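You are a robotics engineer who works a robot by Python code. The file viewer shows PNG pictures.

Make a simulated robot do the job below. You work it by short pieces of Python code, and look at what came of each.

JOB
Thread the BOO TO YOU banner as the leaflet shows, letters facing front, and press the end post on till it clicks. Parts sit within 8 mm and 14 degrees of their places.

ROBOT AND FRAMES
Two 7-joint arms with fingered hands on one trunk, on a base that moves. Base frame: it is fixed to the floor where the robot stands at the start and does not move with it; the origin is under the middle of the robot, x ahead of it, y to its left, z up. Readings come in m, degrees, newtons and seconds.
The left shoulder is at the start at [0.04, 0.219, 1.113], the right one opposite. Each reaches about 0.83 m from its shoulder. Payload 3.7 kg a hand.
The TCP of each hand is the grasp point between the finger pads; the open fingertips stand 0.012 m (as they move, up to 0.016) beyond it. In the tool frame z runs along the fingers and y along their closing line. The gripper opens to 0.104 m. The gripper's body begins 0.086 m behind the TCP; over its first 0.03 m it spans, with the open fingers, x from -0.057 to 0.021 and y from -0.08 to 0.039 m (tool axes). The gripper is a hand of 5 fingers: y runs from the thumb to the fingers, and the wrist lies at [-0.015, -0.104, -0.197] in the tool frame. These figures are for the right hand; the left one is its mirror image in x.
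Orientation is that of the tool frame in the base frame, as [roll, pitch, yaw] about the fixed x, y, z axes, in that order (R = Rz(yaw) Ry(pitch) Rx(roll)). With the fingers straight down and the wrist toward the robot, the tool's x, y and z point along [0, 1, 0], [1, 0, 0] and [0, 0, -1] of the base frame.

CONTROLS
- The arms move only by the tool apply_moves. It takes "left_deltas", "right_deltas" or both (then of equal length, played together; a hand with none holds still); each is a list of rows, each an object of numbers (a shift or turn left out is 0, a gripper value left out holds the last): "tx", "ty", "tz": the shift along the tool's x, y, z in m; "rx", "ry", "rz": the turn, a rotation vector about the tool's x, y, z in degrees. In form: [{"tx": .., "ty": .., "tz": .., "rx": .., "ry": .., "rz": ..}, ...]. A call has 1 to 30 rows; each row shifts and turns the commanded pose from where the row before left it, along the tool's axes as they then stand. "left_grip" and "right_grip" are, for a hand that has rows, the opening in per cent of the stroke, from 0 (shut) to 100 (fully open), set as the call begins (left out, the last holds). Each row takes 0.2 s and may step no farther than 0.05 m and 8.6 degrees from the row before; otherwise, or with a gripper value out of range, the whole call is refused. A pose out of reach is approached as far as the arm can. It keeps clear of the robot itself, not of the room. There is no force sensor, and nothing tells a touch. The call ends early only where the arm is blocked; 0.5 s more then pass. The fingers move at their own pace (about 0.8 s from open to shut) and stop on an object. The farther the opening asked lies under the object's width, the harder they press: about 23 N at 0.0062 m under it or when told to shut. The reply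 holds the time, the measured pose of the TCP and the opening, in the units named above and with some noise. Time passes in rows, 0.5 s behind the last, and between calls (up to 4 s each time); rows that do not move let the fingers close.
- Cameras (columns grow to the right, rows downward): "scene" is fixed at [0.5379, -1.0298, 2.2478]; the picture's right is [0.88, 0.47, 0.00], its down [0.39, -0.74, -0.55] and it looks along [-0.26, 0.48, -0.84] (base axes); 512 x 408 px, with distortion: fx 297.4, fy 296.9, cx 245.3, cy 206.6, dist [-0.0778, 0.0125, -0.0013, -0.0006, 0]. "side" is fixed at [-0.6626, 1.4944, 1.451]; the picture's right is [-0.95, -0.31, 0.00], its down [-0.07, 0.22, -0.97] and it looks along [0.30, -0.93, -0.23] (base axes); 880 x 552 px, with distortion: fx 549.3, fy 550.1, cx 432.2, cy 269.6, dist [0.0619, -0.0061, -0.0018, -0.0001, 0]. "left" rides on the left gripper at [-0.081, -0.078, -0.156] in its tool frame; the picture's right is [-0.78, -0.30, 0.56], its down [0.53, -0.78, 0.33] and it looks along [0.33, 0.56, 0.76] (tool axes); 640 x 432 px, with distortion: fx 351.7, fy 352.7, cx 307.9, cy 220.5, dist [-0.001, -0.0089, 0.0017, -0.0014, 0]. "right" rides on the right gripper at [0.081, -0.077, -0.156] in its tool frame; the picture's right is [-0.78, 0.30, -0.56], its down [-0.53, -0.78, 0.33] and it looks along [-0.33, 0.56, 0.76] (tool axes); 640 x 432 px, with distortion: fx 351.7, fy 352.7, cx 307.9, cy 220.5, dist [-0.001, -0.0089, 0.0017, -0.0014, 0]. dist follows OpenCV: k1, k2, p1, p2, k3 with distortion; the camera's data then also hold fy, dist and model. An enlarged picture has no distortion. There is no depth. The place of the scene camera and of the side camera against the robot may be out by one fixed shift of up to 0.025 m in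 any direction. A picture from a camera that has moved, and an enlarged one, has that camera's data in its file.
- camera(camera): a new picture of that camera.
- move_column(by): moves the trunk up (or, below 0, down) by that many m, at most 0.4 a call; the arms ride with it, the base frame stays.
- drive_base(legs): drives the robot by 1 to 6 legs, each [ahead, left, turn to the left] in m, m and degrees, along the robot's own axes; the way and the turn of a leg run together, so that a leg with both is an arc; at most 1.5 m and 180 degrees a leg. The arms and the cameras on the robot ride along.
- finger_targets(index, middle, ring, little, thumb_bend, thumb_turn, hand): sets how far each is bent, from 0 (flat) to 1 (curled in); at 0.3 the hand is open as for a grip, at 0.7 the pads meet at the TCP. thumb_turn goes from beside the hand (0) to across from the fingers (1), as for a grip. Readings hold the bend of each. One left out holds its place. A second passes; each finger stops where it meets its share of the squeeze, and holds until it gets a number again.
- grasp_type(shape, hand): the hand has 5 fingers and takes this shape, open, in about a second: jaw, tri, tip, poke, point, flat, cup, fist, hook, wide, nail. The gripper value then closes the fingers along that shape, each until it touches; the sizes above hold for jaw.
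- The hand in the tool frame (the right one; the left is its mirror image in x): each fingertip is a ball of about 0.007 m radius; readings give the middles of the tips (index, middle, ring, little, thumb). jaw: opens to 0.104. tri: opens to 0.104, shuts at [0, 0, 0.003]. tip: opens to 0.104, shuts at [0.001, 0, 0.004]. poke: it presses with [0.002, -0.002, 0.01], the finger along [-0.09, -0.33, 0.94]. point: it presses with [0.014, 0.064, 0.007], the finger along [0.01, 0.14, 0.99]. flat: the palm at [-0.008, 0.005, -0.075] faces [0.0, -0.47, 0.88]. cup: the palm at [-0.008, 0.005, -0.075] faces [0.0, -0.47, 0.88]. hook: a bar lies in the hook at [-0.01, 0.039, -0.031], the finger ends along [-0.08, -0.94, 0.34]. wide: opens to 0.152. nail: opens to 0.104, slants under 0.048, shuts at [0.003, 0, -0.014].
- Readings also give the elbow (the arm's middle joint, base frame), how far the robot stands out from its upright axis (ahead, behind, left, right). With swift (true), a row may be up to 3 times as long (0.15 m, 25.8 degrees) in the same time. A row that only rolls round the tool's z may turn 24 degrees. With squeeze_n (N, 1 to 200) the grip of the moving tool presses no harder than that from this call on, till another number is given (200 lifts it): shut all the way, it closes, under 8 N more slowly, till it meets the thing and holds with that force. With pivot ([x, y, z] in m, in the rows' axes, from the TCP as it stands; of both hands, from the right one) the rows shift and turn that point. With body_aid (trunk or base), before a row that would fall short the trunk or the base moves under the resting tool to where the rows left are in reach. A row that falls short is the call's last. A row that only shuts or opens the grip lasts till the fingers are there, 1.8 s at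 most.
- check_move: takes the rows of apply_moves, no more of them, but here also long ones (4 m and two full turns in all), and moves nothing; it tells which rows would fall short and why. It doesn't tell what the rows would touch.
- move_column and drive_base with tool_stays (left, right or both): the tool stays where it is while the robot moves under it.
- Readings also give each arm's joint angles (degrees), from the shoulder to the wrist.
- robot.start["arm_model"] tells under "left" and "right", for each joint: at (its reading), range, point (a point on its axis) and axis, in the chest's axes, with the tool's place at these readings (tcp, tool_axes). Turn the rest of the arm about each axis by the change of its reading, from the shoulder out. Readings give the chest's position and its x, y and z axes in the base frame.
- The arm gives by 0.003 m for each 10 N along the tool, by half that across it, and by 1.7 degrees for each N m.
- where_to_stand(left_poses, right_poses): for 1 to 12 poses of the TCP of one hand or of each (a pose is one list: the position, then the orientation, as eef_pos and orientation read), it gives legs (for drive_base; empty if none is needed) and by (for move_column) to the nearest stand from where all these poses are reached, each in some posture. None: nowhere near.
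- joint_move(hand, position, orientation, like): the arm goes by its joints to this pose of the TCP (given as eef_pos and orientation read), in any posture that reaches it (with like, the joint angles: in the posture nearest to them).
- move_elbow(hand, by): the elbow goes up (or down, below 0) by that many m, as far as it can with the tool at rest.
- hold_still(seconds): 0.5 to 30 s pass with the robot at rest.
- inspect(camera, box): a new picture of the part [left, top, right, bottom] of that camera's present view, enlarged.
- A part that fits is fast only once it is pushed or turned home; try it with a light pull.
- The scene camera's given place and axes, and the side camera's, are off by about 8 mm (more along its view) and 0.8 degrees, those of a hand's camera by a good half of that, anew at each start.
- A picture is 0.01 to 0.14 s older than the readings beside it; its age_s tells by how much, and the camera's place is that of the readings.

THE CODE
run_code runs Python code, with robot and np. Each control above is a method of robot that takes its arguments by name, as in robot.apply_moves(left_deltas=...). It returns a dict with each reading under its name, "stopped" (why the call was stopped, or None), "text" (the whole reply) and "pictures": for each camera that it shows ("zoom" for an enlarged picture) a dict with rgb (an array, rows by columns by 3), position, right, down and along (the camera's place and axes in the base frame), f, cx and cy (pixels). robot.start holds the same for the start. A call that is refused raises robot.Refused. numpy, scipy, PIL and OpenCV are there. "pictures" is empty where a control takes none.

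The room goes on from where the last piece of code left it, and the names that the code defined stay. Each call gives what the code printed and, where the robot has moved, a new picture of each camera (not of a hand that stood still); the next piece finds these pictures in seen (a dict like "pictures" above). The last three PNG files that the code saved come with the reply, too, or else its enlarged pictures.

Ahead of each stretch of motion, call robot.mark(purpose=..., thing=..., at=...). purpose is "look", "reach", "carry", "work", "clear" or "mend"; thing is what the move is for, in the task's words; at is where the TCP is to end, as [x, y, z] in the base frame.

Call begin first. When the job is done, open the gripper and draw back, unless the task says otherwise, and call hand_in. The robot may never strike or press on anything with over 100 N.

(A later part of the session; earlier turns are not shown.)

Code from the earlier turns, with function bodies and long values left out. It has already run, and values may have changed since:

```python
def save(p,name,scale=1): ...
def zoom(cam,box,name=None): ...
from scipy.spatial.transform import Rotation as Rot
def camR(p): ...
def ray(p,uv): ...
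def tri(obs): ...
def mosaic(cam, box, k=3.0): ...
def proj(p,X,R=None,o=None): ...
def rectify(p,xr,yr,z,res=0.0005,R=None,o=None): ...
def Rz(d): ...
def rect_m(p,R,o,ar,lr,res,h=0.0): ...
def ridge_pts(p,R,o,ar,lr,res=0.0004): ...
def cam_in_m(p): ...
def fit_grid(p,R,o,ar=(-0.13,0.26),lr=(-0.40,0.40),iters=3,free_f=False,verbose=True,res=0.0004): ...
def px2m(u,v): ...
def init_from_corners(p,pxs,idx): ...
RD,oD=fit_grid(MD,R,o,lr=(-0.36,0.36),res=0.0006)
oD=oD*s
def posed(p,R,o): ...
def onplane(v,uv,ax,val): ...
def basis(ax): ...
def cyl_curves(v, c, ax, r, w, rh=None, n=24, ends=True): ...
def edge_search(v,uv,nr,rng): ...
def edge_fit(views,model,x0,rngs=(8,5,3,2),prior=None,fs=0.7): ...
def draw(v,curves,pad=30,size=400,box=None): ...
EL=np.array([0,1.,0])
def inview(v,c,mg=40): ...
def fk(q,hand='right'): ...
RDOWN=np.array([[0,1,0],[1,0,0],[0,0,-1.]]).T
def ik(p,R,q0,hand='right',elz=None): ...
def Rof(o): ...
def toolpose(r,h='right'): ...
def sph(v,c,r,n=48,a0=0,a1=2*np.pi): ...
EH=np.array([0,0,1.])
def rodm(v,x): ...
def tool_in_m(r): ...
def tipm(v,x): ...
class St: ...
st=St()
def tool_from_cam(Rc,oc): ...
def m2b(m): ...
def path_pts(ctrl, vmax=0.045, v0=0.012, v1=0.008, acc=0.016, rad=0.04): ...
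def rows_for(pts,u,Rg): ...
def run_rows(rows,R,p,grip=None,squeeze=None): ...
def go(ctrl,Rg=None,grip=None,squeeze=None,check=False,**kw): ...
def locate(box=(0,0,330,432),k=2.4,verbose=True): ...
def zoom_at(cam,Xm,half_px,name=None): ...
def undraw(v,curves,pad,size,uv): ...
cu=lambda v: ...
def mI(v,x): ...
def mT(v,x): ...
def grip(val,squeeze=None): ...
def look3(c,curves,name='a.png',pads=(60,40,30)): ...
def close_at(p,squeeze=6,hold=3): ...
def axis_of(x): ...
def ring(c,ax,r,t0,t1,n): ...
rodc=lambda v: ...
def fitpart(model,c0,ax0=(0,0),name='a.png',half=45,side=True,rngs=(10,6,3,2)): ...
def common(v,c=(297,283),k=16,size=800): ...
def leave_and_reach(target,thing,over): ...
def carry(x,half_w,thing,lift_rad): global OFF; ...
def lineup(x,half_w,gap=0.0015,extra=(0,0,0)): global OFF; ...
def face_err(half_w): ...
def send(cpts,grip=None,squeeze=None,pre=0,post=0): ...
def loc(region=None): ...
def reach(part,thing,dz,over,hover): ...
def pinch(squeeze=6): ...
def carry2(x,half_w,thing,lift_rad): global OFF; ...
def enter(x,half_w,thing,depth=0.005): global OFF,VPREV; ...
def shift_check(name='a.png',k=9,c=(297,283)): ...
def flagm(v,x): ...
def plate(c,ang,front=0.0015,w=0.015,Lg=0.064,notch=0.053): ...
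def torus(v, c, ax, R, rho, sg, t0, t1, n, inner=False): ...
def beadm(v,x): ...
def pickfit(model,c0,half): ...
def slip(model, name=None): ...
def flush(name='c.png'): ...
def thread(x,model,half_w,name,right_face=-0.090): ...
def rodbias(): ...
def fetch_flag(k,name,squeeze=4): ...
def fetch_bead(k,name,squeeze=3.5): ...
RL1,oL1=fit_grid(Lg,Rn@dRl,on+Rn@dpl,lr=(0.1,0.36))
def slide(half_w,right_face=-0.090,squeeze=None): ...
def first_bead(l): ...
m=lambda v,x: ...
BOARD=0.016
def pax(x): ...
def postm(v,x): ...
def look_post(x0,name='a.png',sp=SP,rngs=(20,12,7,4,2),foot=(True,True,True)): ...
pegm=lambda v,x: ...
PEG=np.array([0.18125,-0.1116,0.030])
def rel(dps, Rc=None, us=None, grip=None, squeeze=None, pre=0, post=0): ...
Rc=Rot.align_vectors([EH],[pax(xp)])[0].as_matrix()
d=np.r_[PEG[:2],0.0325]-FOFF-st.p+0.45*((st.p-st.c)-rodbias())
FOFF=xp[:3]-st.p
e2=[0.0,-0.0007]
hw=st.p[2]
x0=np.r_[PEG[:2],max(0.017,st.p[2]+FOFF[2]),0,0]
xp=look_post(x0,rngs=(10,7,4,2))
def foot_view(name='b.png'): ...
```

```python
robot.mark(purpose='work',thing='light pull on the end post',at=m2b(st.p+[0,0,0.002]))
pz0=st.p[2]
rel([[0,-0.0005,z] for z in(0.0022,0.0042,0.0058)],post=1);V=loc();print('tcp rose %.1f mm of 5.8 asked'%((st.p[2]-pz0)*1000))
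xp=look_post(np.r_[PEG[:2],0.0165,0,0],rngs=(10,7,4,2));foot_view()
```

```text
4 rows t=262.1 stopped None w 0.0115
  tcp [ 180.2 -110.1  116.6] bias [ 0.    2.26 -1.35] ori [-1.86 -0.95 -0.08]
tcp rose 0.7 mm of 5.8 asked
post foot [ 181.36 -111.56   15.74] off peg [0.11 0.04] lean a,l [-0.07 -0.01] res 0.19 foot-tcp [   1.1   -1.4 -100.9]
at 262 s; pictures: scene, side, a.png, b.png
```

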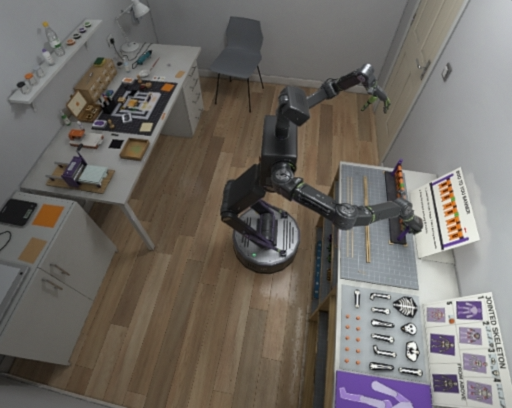

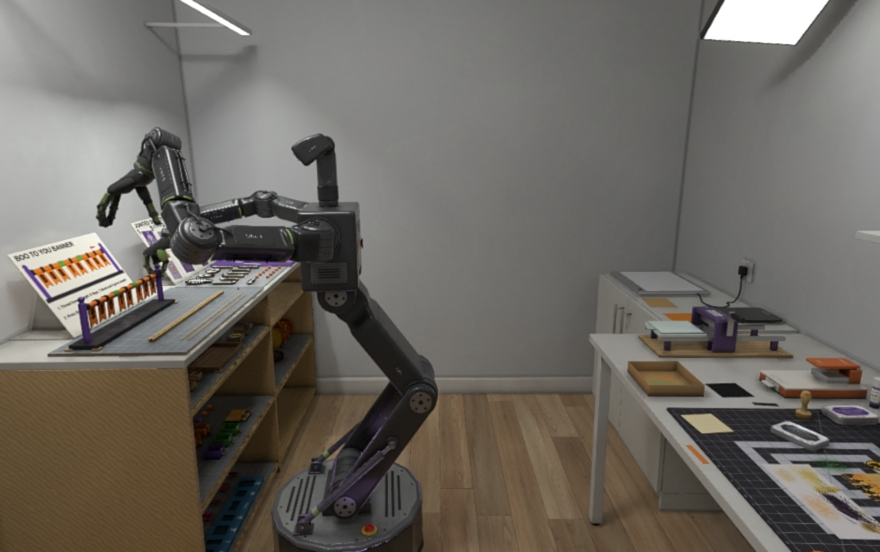

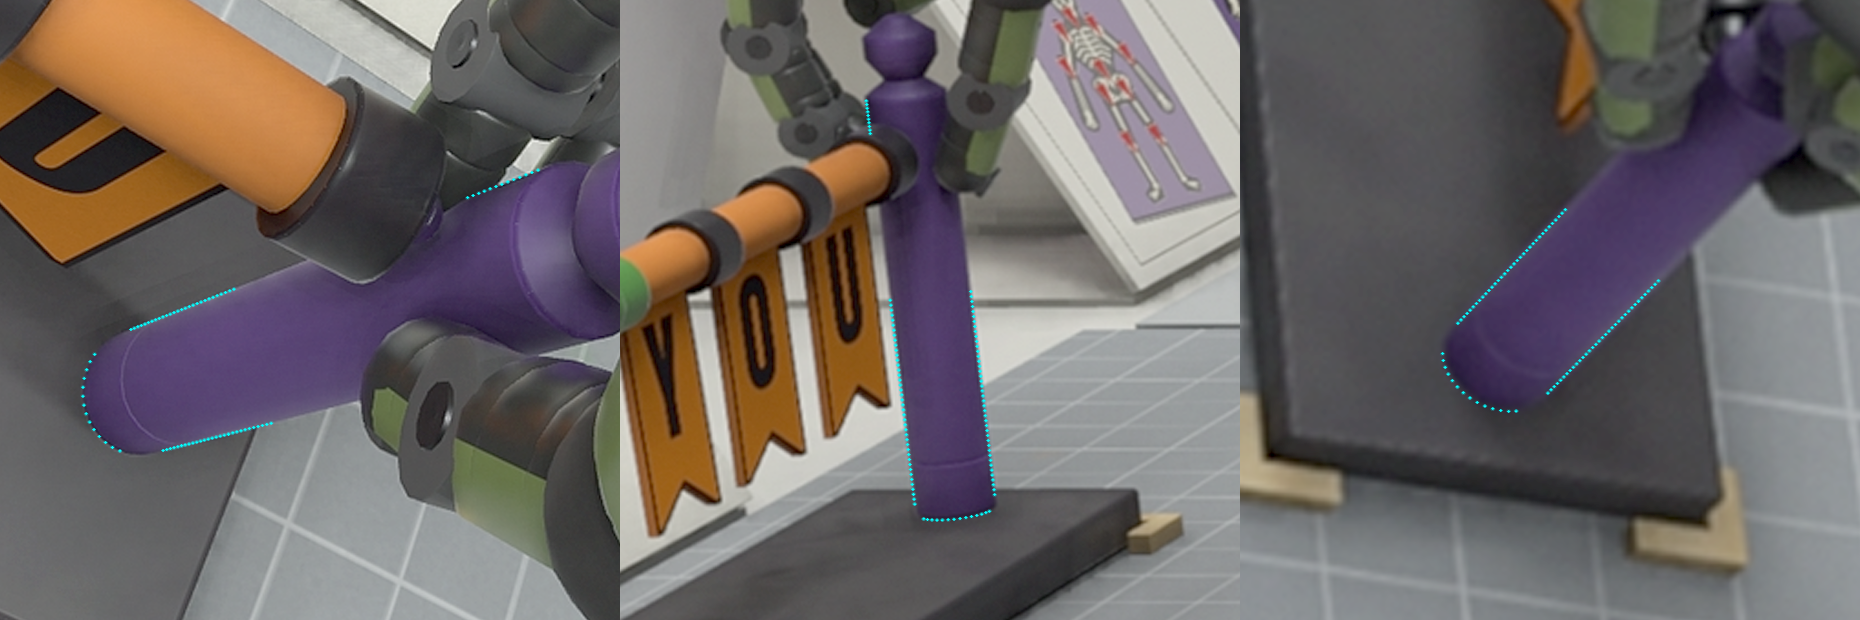

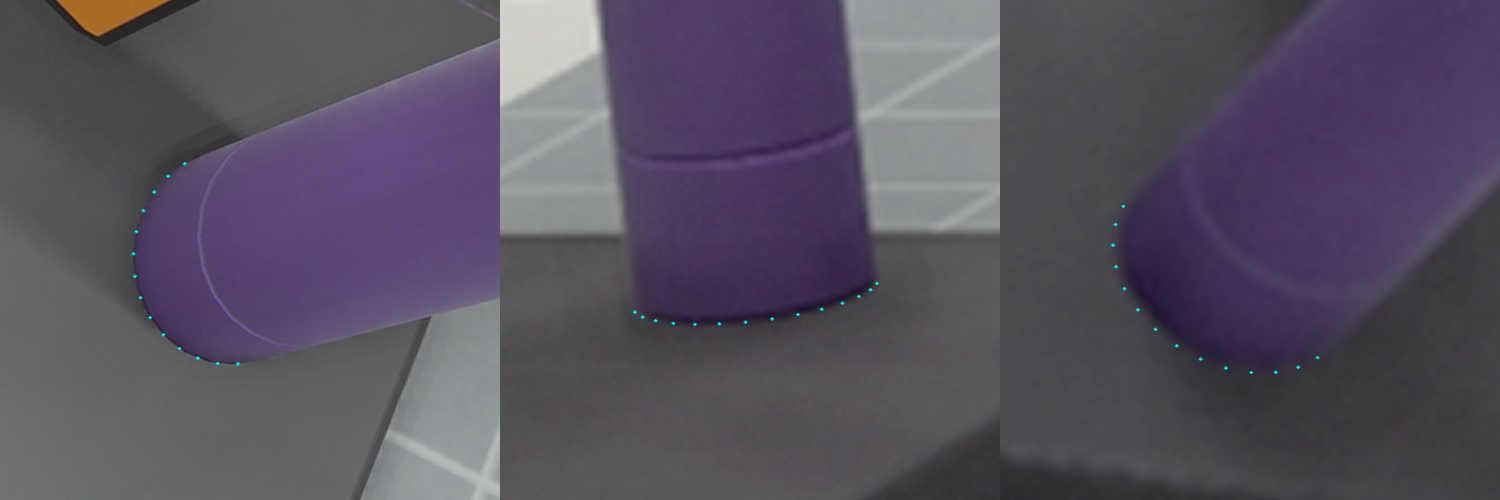

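```python
end=np.array([-0.03,-0.10,0.30])
robot.mark(purpose='clear',thing='end post',at=m2b(end))
p0=st.p.copy()
pts,u=path_pts([p0,p0+[0,-0.004,0.11],end],rad=[0.05],v0=0.010,v1=0.01,acc=0.012)
Rc=RDOWN@st.R.T
rel([q-p0 for q in pts],Rc,list(u),grip=100,pre=2)
V=locate()
F=posed(mosaic('right',[0,0,400,300],3.5),st.Rc,st.oc);save(F,'a.png')
Ds=posed(mosaic('side',[70,262,180,355],8),RD,oD);save(Ds,'b.png',1.3)
```

```text
13 rows t=266.4 stopped None w 0.1029
grid n 4935 med 0.027 mm inl 1.00
seen-expected mm [-1.07 -0.26  1.87] deg [-0.36 -0.51 -0.1 ] tcp [ -31.07 -100.26  301.87]
at 266 s; pictures: scene, right, side, a.png, b.png
```

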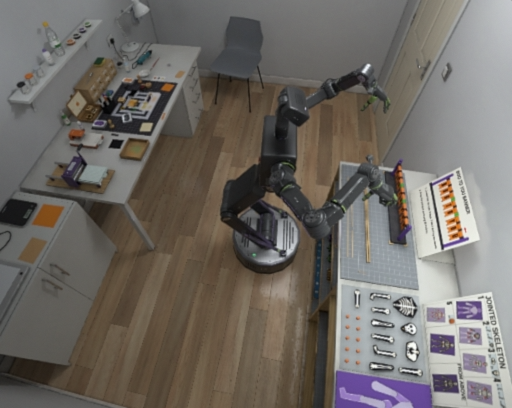

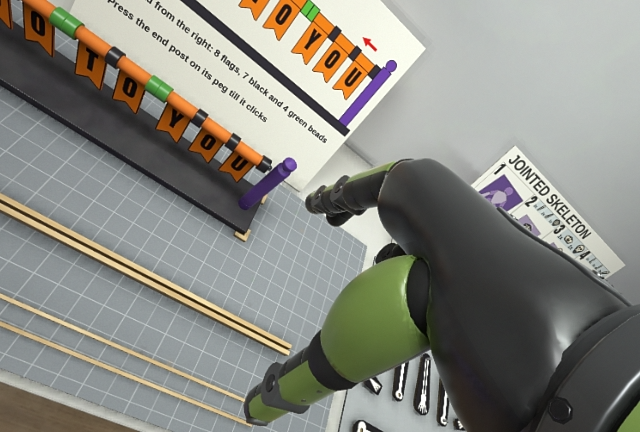

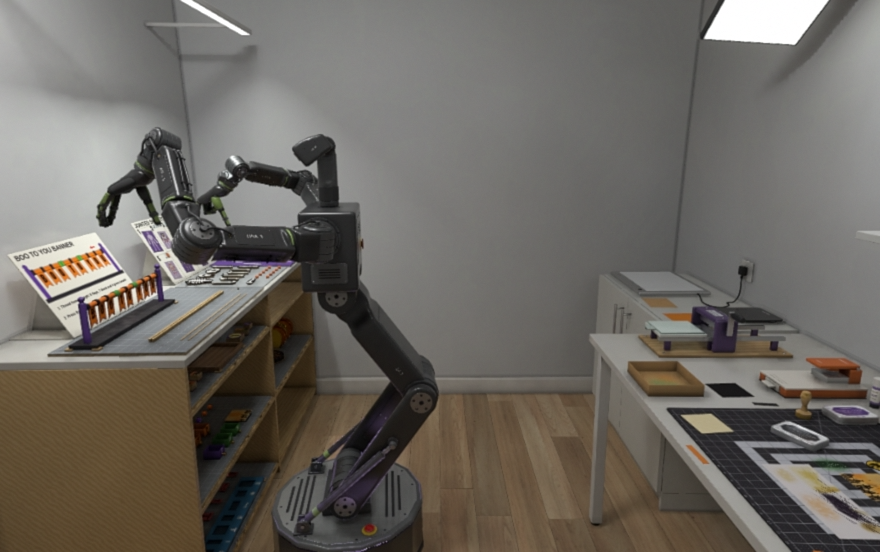

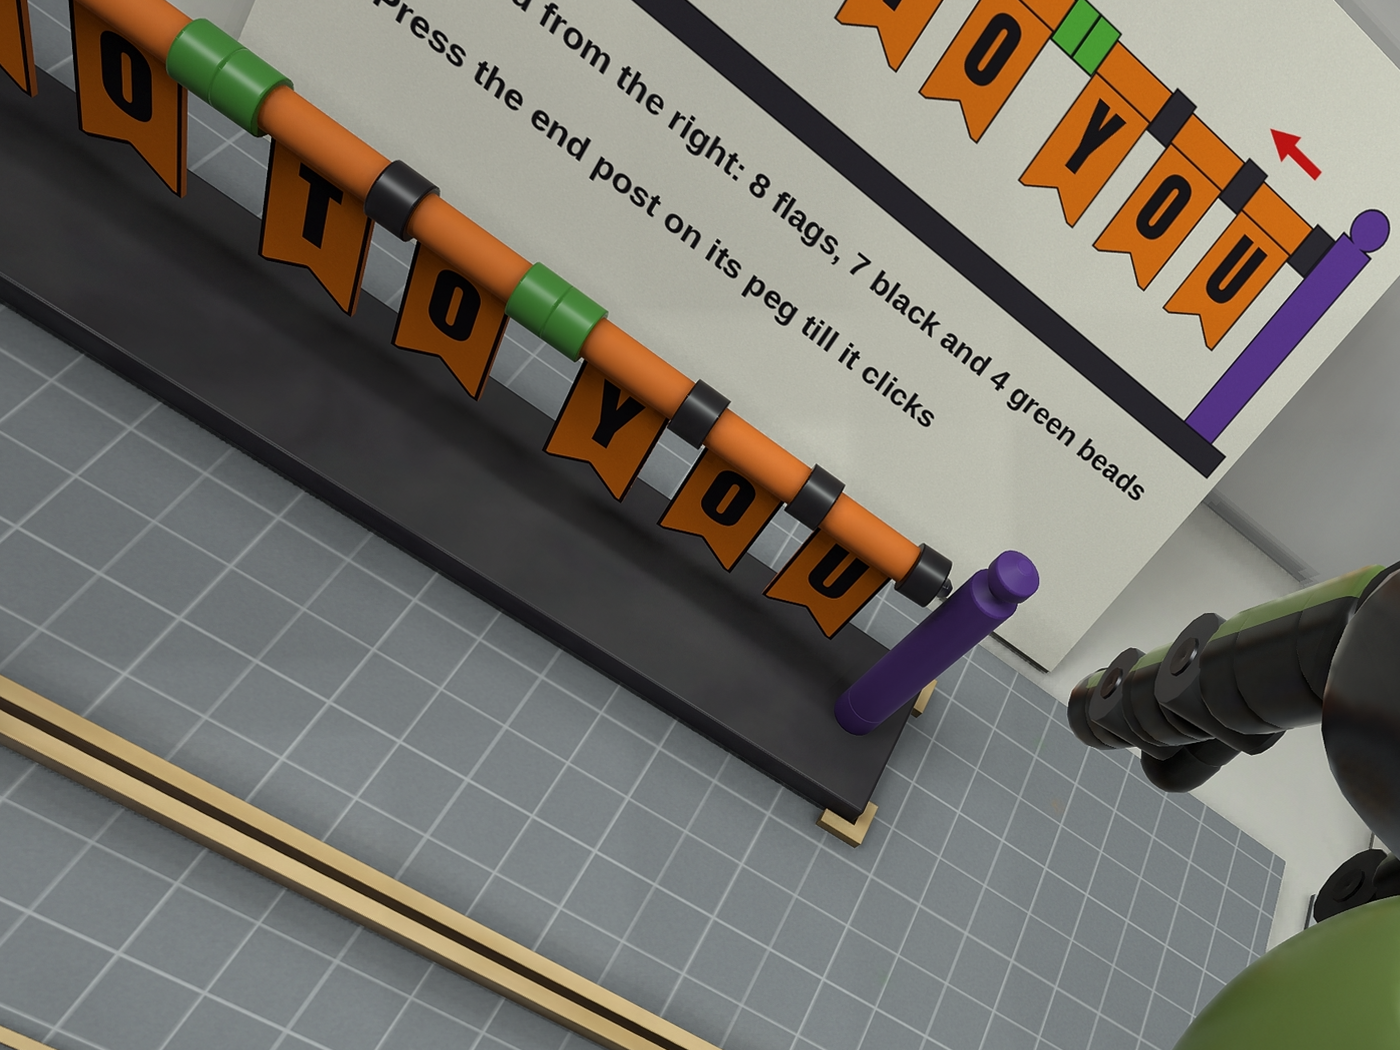

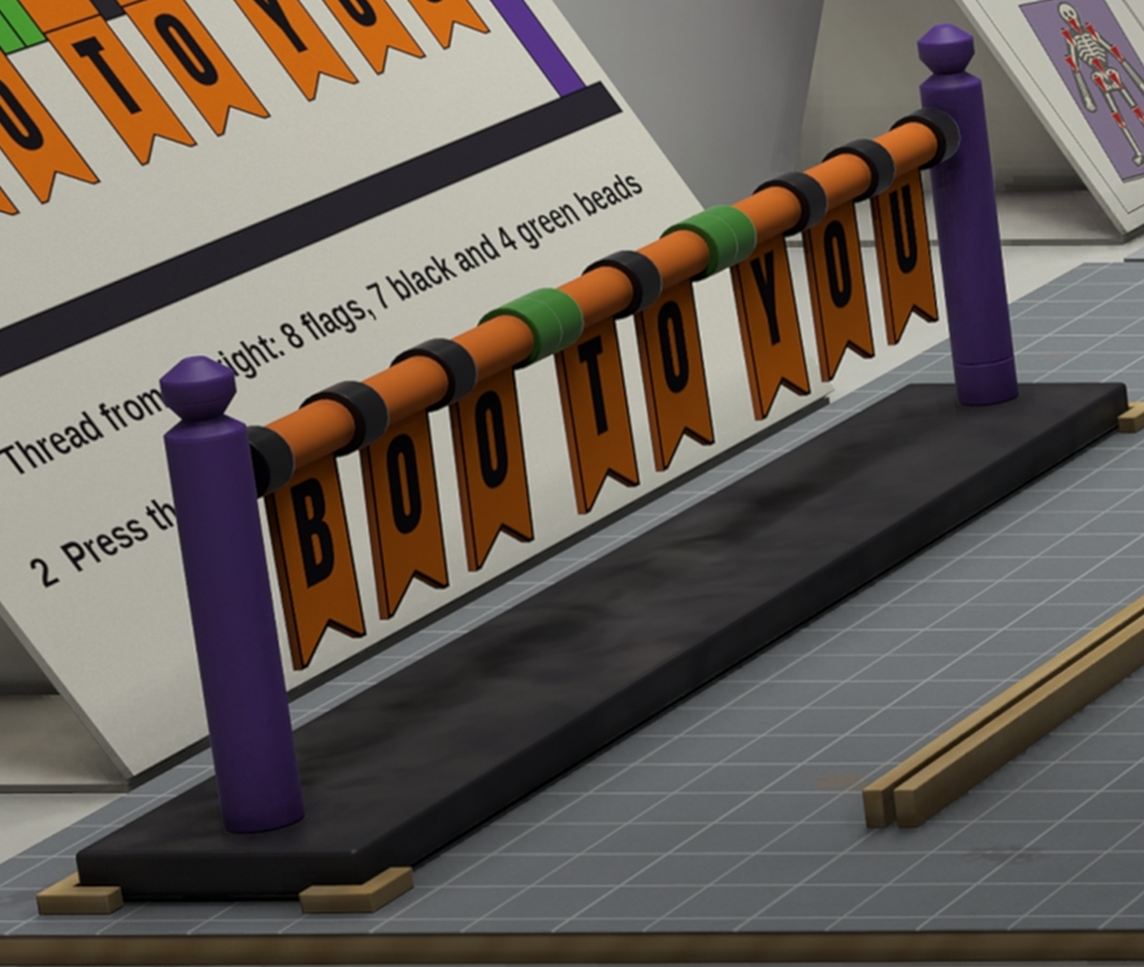

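```python
seq='kBkOkOggTkOggYkOkUk';l=0.310;places=[]
for ch in seq:
    w=0.012 if ch in'kg' else 0.034;places.append((ch,l-w/2));l-=w
VLf=posed(mosaic('left',[410,20,640,200],4),RL1,oL1);F['cam']='right';Ds['cam']='side';VLf['cam']='left'
cur={'right':[],'side':[],'left':[]}
for ch,l in places:
    v=VLf if l>0.13 else F
    if ch in'kg':
        mm=lambda v,x:cyl_curves(v,np.array([0.1811,x[0],0.1173]),EL,0.01,0.012,ends=True)
        x_,e=edge_fit([v],mm,[l],rngs=(6,3,2));print(ch,'off along rod %.1f mm'%((x_[0]-l)*1000));cur[v['cam']]+=mm(v,x_)
    else:
        mm=lambda v,x:plate(np.array([0.1812,x[0],0.1173]),x[1]*1000,w=0.016,Lg=0.0648,notch=0.0538)[1:3]
        best=min((edge_fit([v,Ds],mm,[l,a0/1000],rngs=(7,4,2),prior=lambda x:(x[:1]-l)/0.0005) for a0 in(-4,0,4)),key=lambda r:r[1]);x_=best[0]
        print(ch,'off along rod %.1f mm, swing %.1f deg'%((x_[0]-l)*1000,x_[1]*1000),round(best[1],2));cur['side']+=mm(Ds,x_);cur[v['cam']]+=mm(v,x_)
xp=look_post(np.r_[PEG[:2],0.016,0,0],name='c.png',rngs=(6,4,2))
save(draw(Ds,cur['side'],pad=70,size=900),'a.png')
s2=mosaic('scene',[325,150,512,408],4);save(s2,'b.png')
```

```text
k off along rod 0.2 mm
B off along rod 2.4 mm, swing 0.8 deg 0.16
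k off along rod 0.2 mm
O off along rod 2.6 mm, swing -2.0 deg 0.36
k off along rod 0.3 mm
O off along rod -0.4 mm, swing 1.2 deg 0.49
g off along rod -0.2 mm
g off along rod 0.3 mm
T off along rod -0.8 mm, swing -0.2 deg 0.34
k off along rod -0.3 mm
O off along rod -0.4 mm, swing 0.2 deg 0.4
g off along rod -0.3 mm
g off along rod 0.1 mm
Y off along rod -3.5 mm, swing 5.1 deg 0.13
k off along rod -0.1 mm
O off along rod -0.5 mm, swing -0.3 deg 0.34
k off along rod -0.4 mm
U off along rod 0.9 mm, swing 0.8 deg 0.35
k off along rod -0.9 mm
post foot [ 181.32 -111.52   15.83] off peg [0.07 0.08] lean a,l [-0.08 -0.  ] res 0.16 foot-tcp [ 212.4  -11.3 -286. ]
at 266 s; pictures: c.png, a.png, b.png
```

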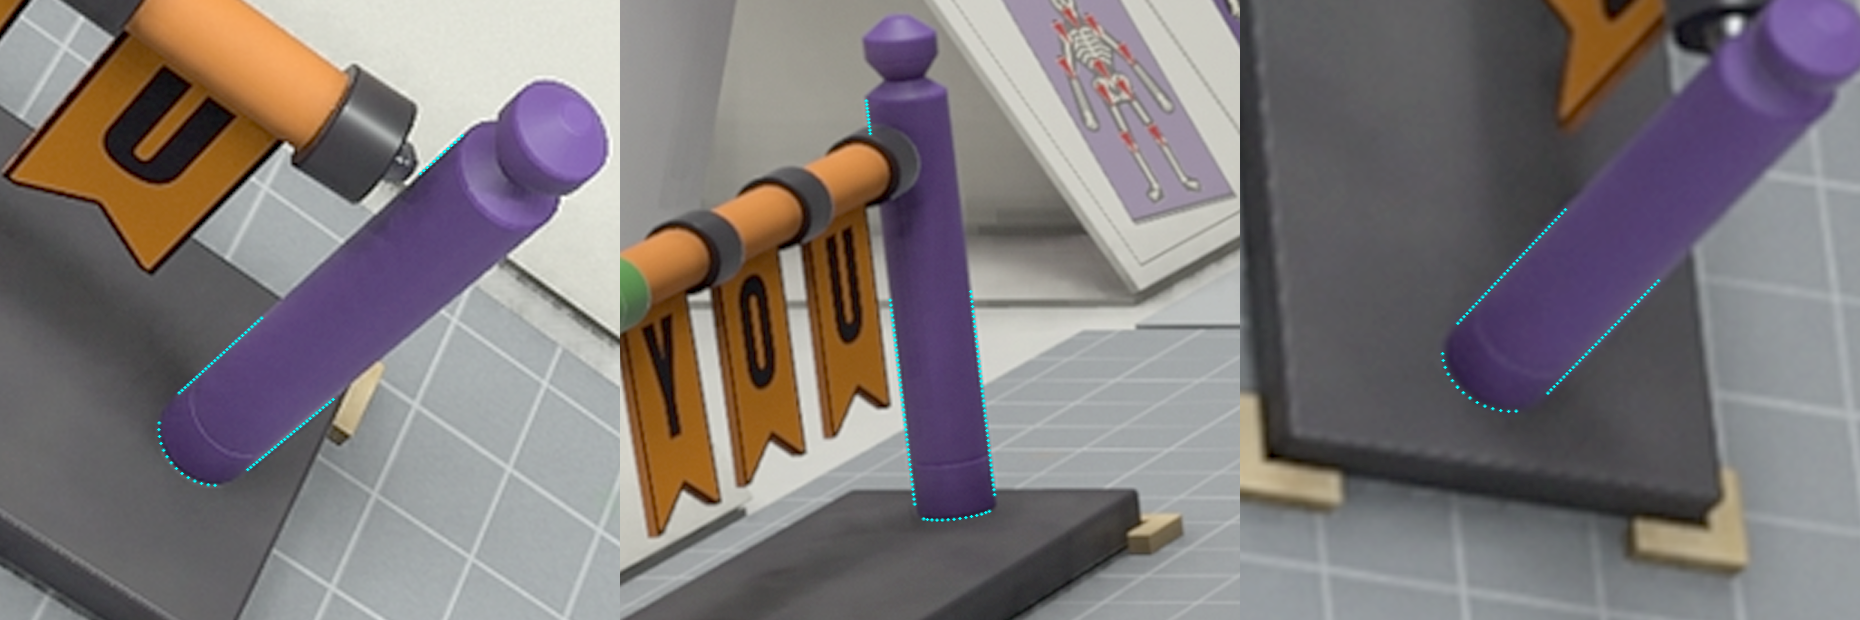

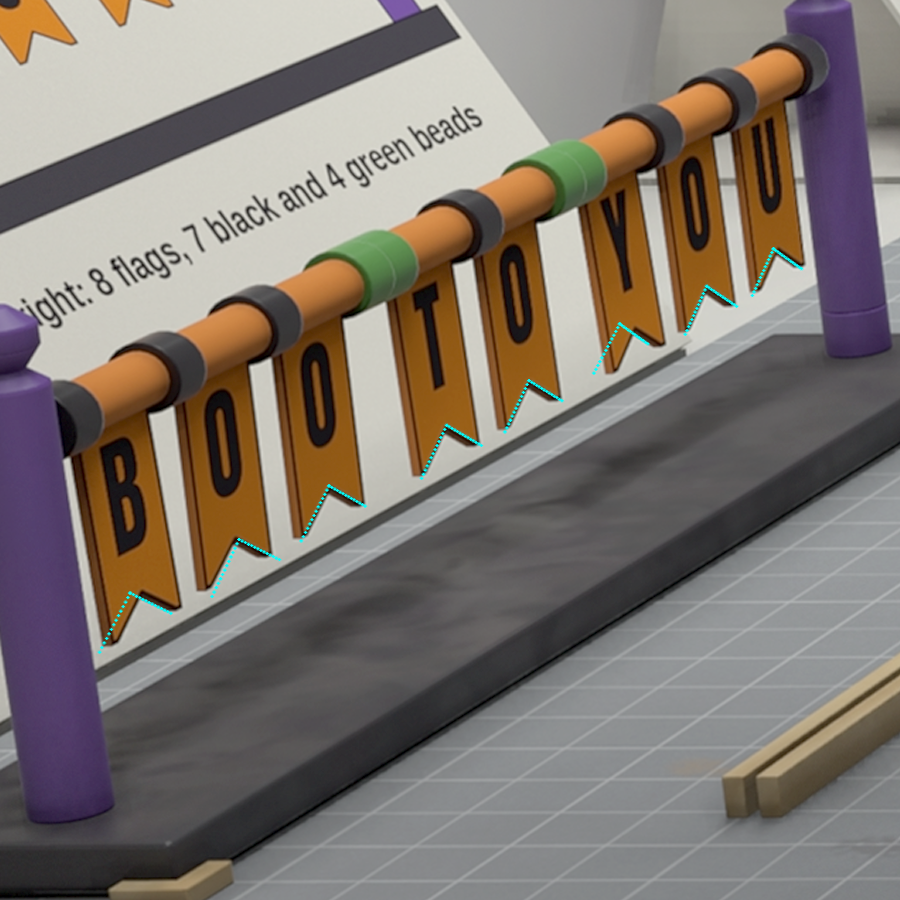

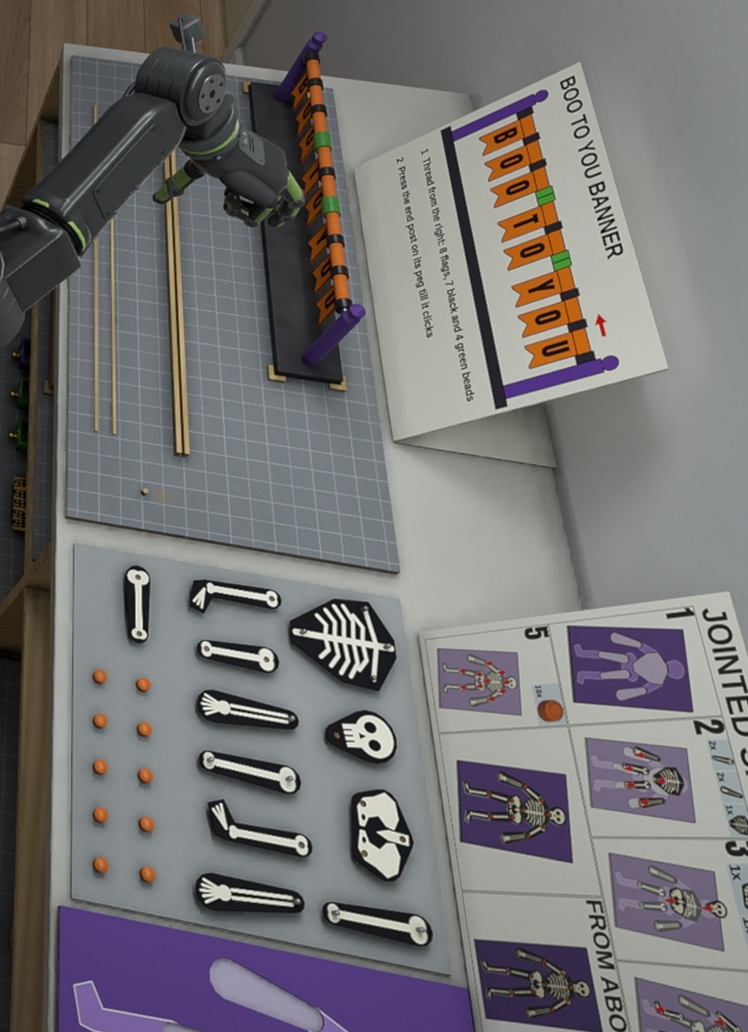

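Request:
hand_in()

```text
Handed in.
```

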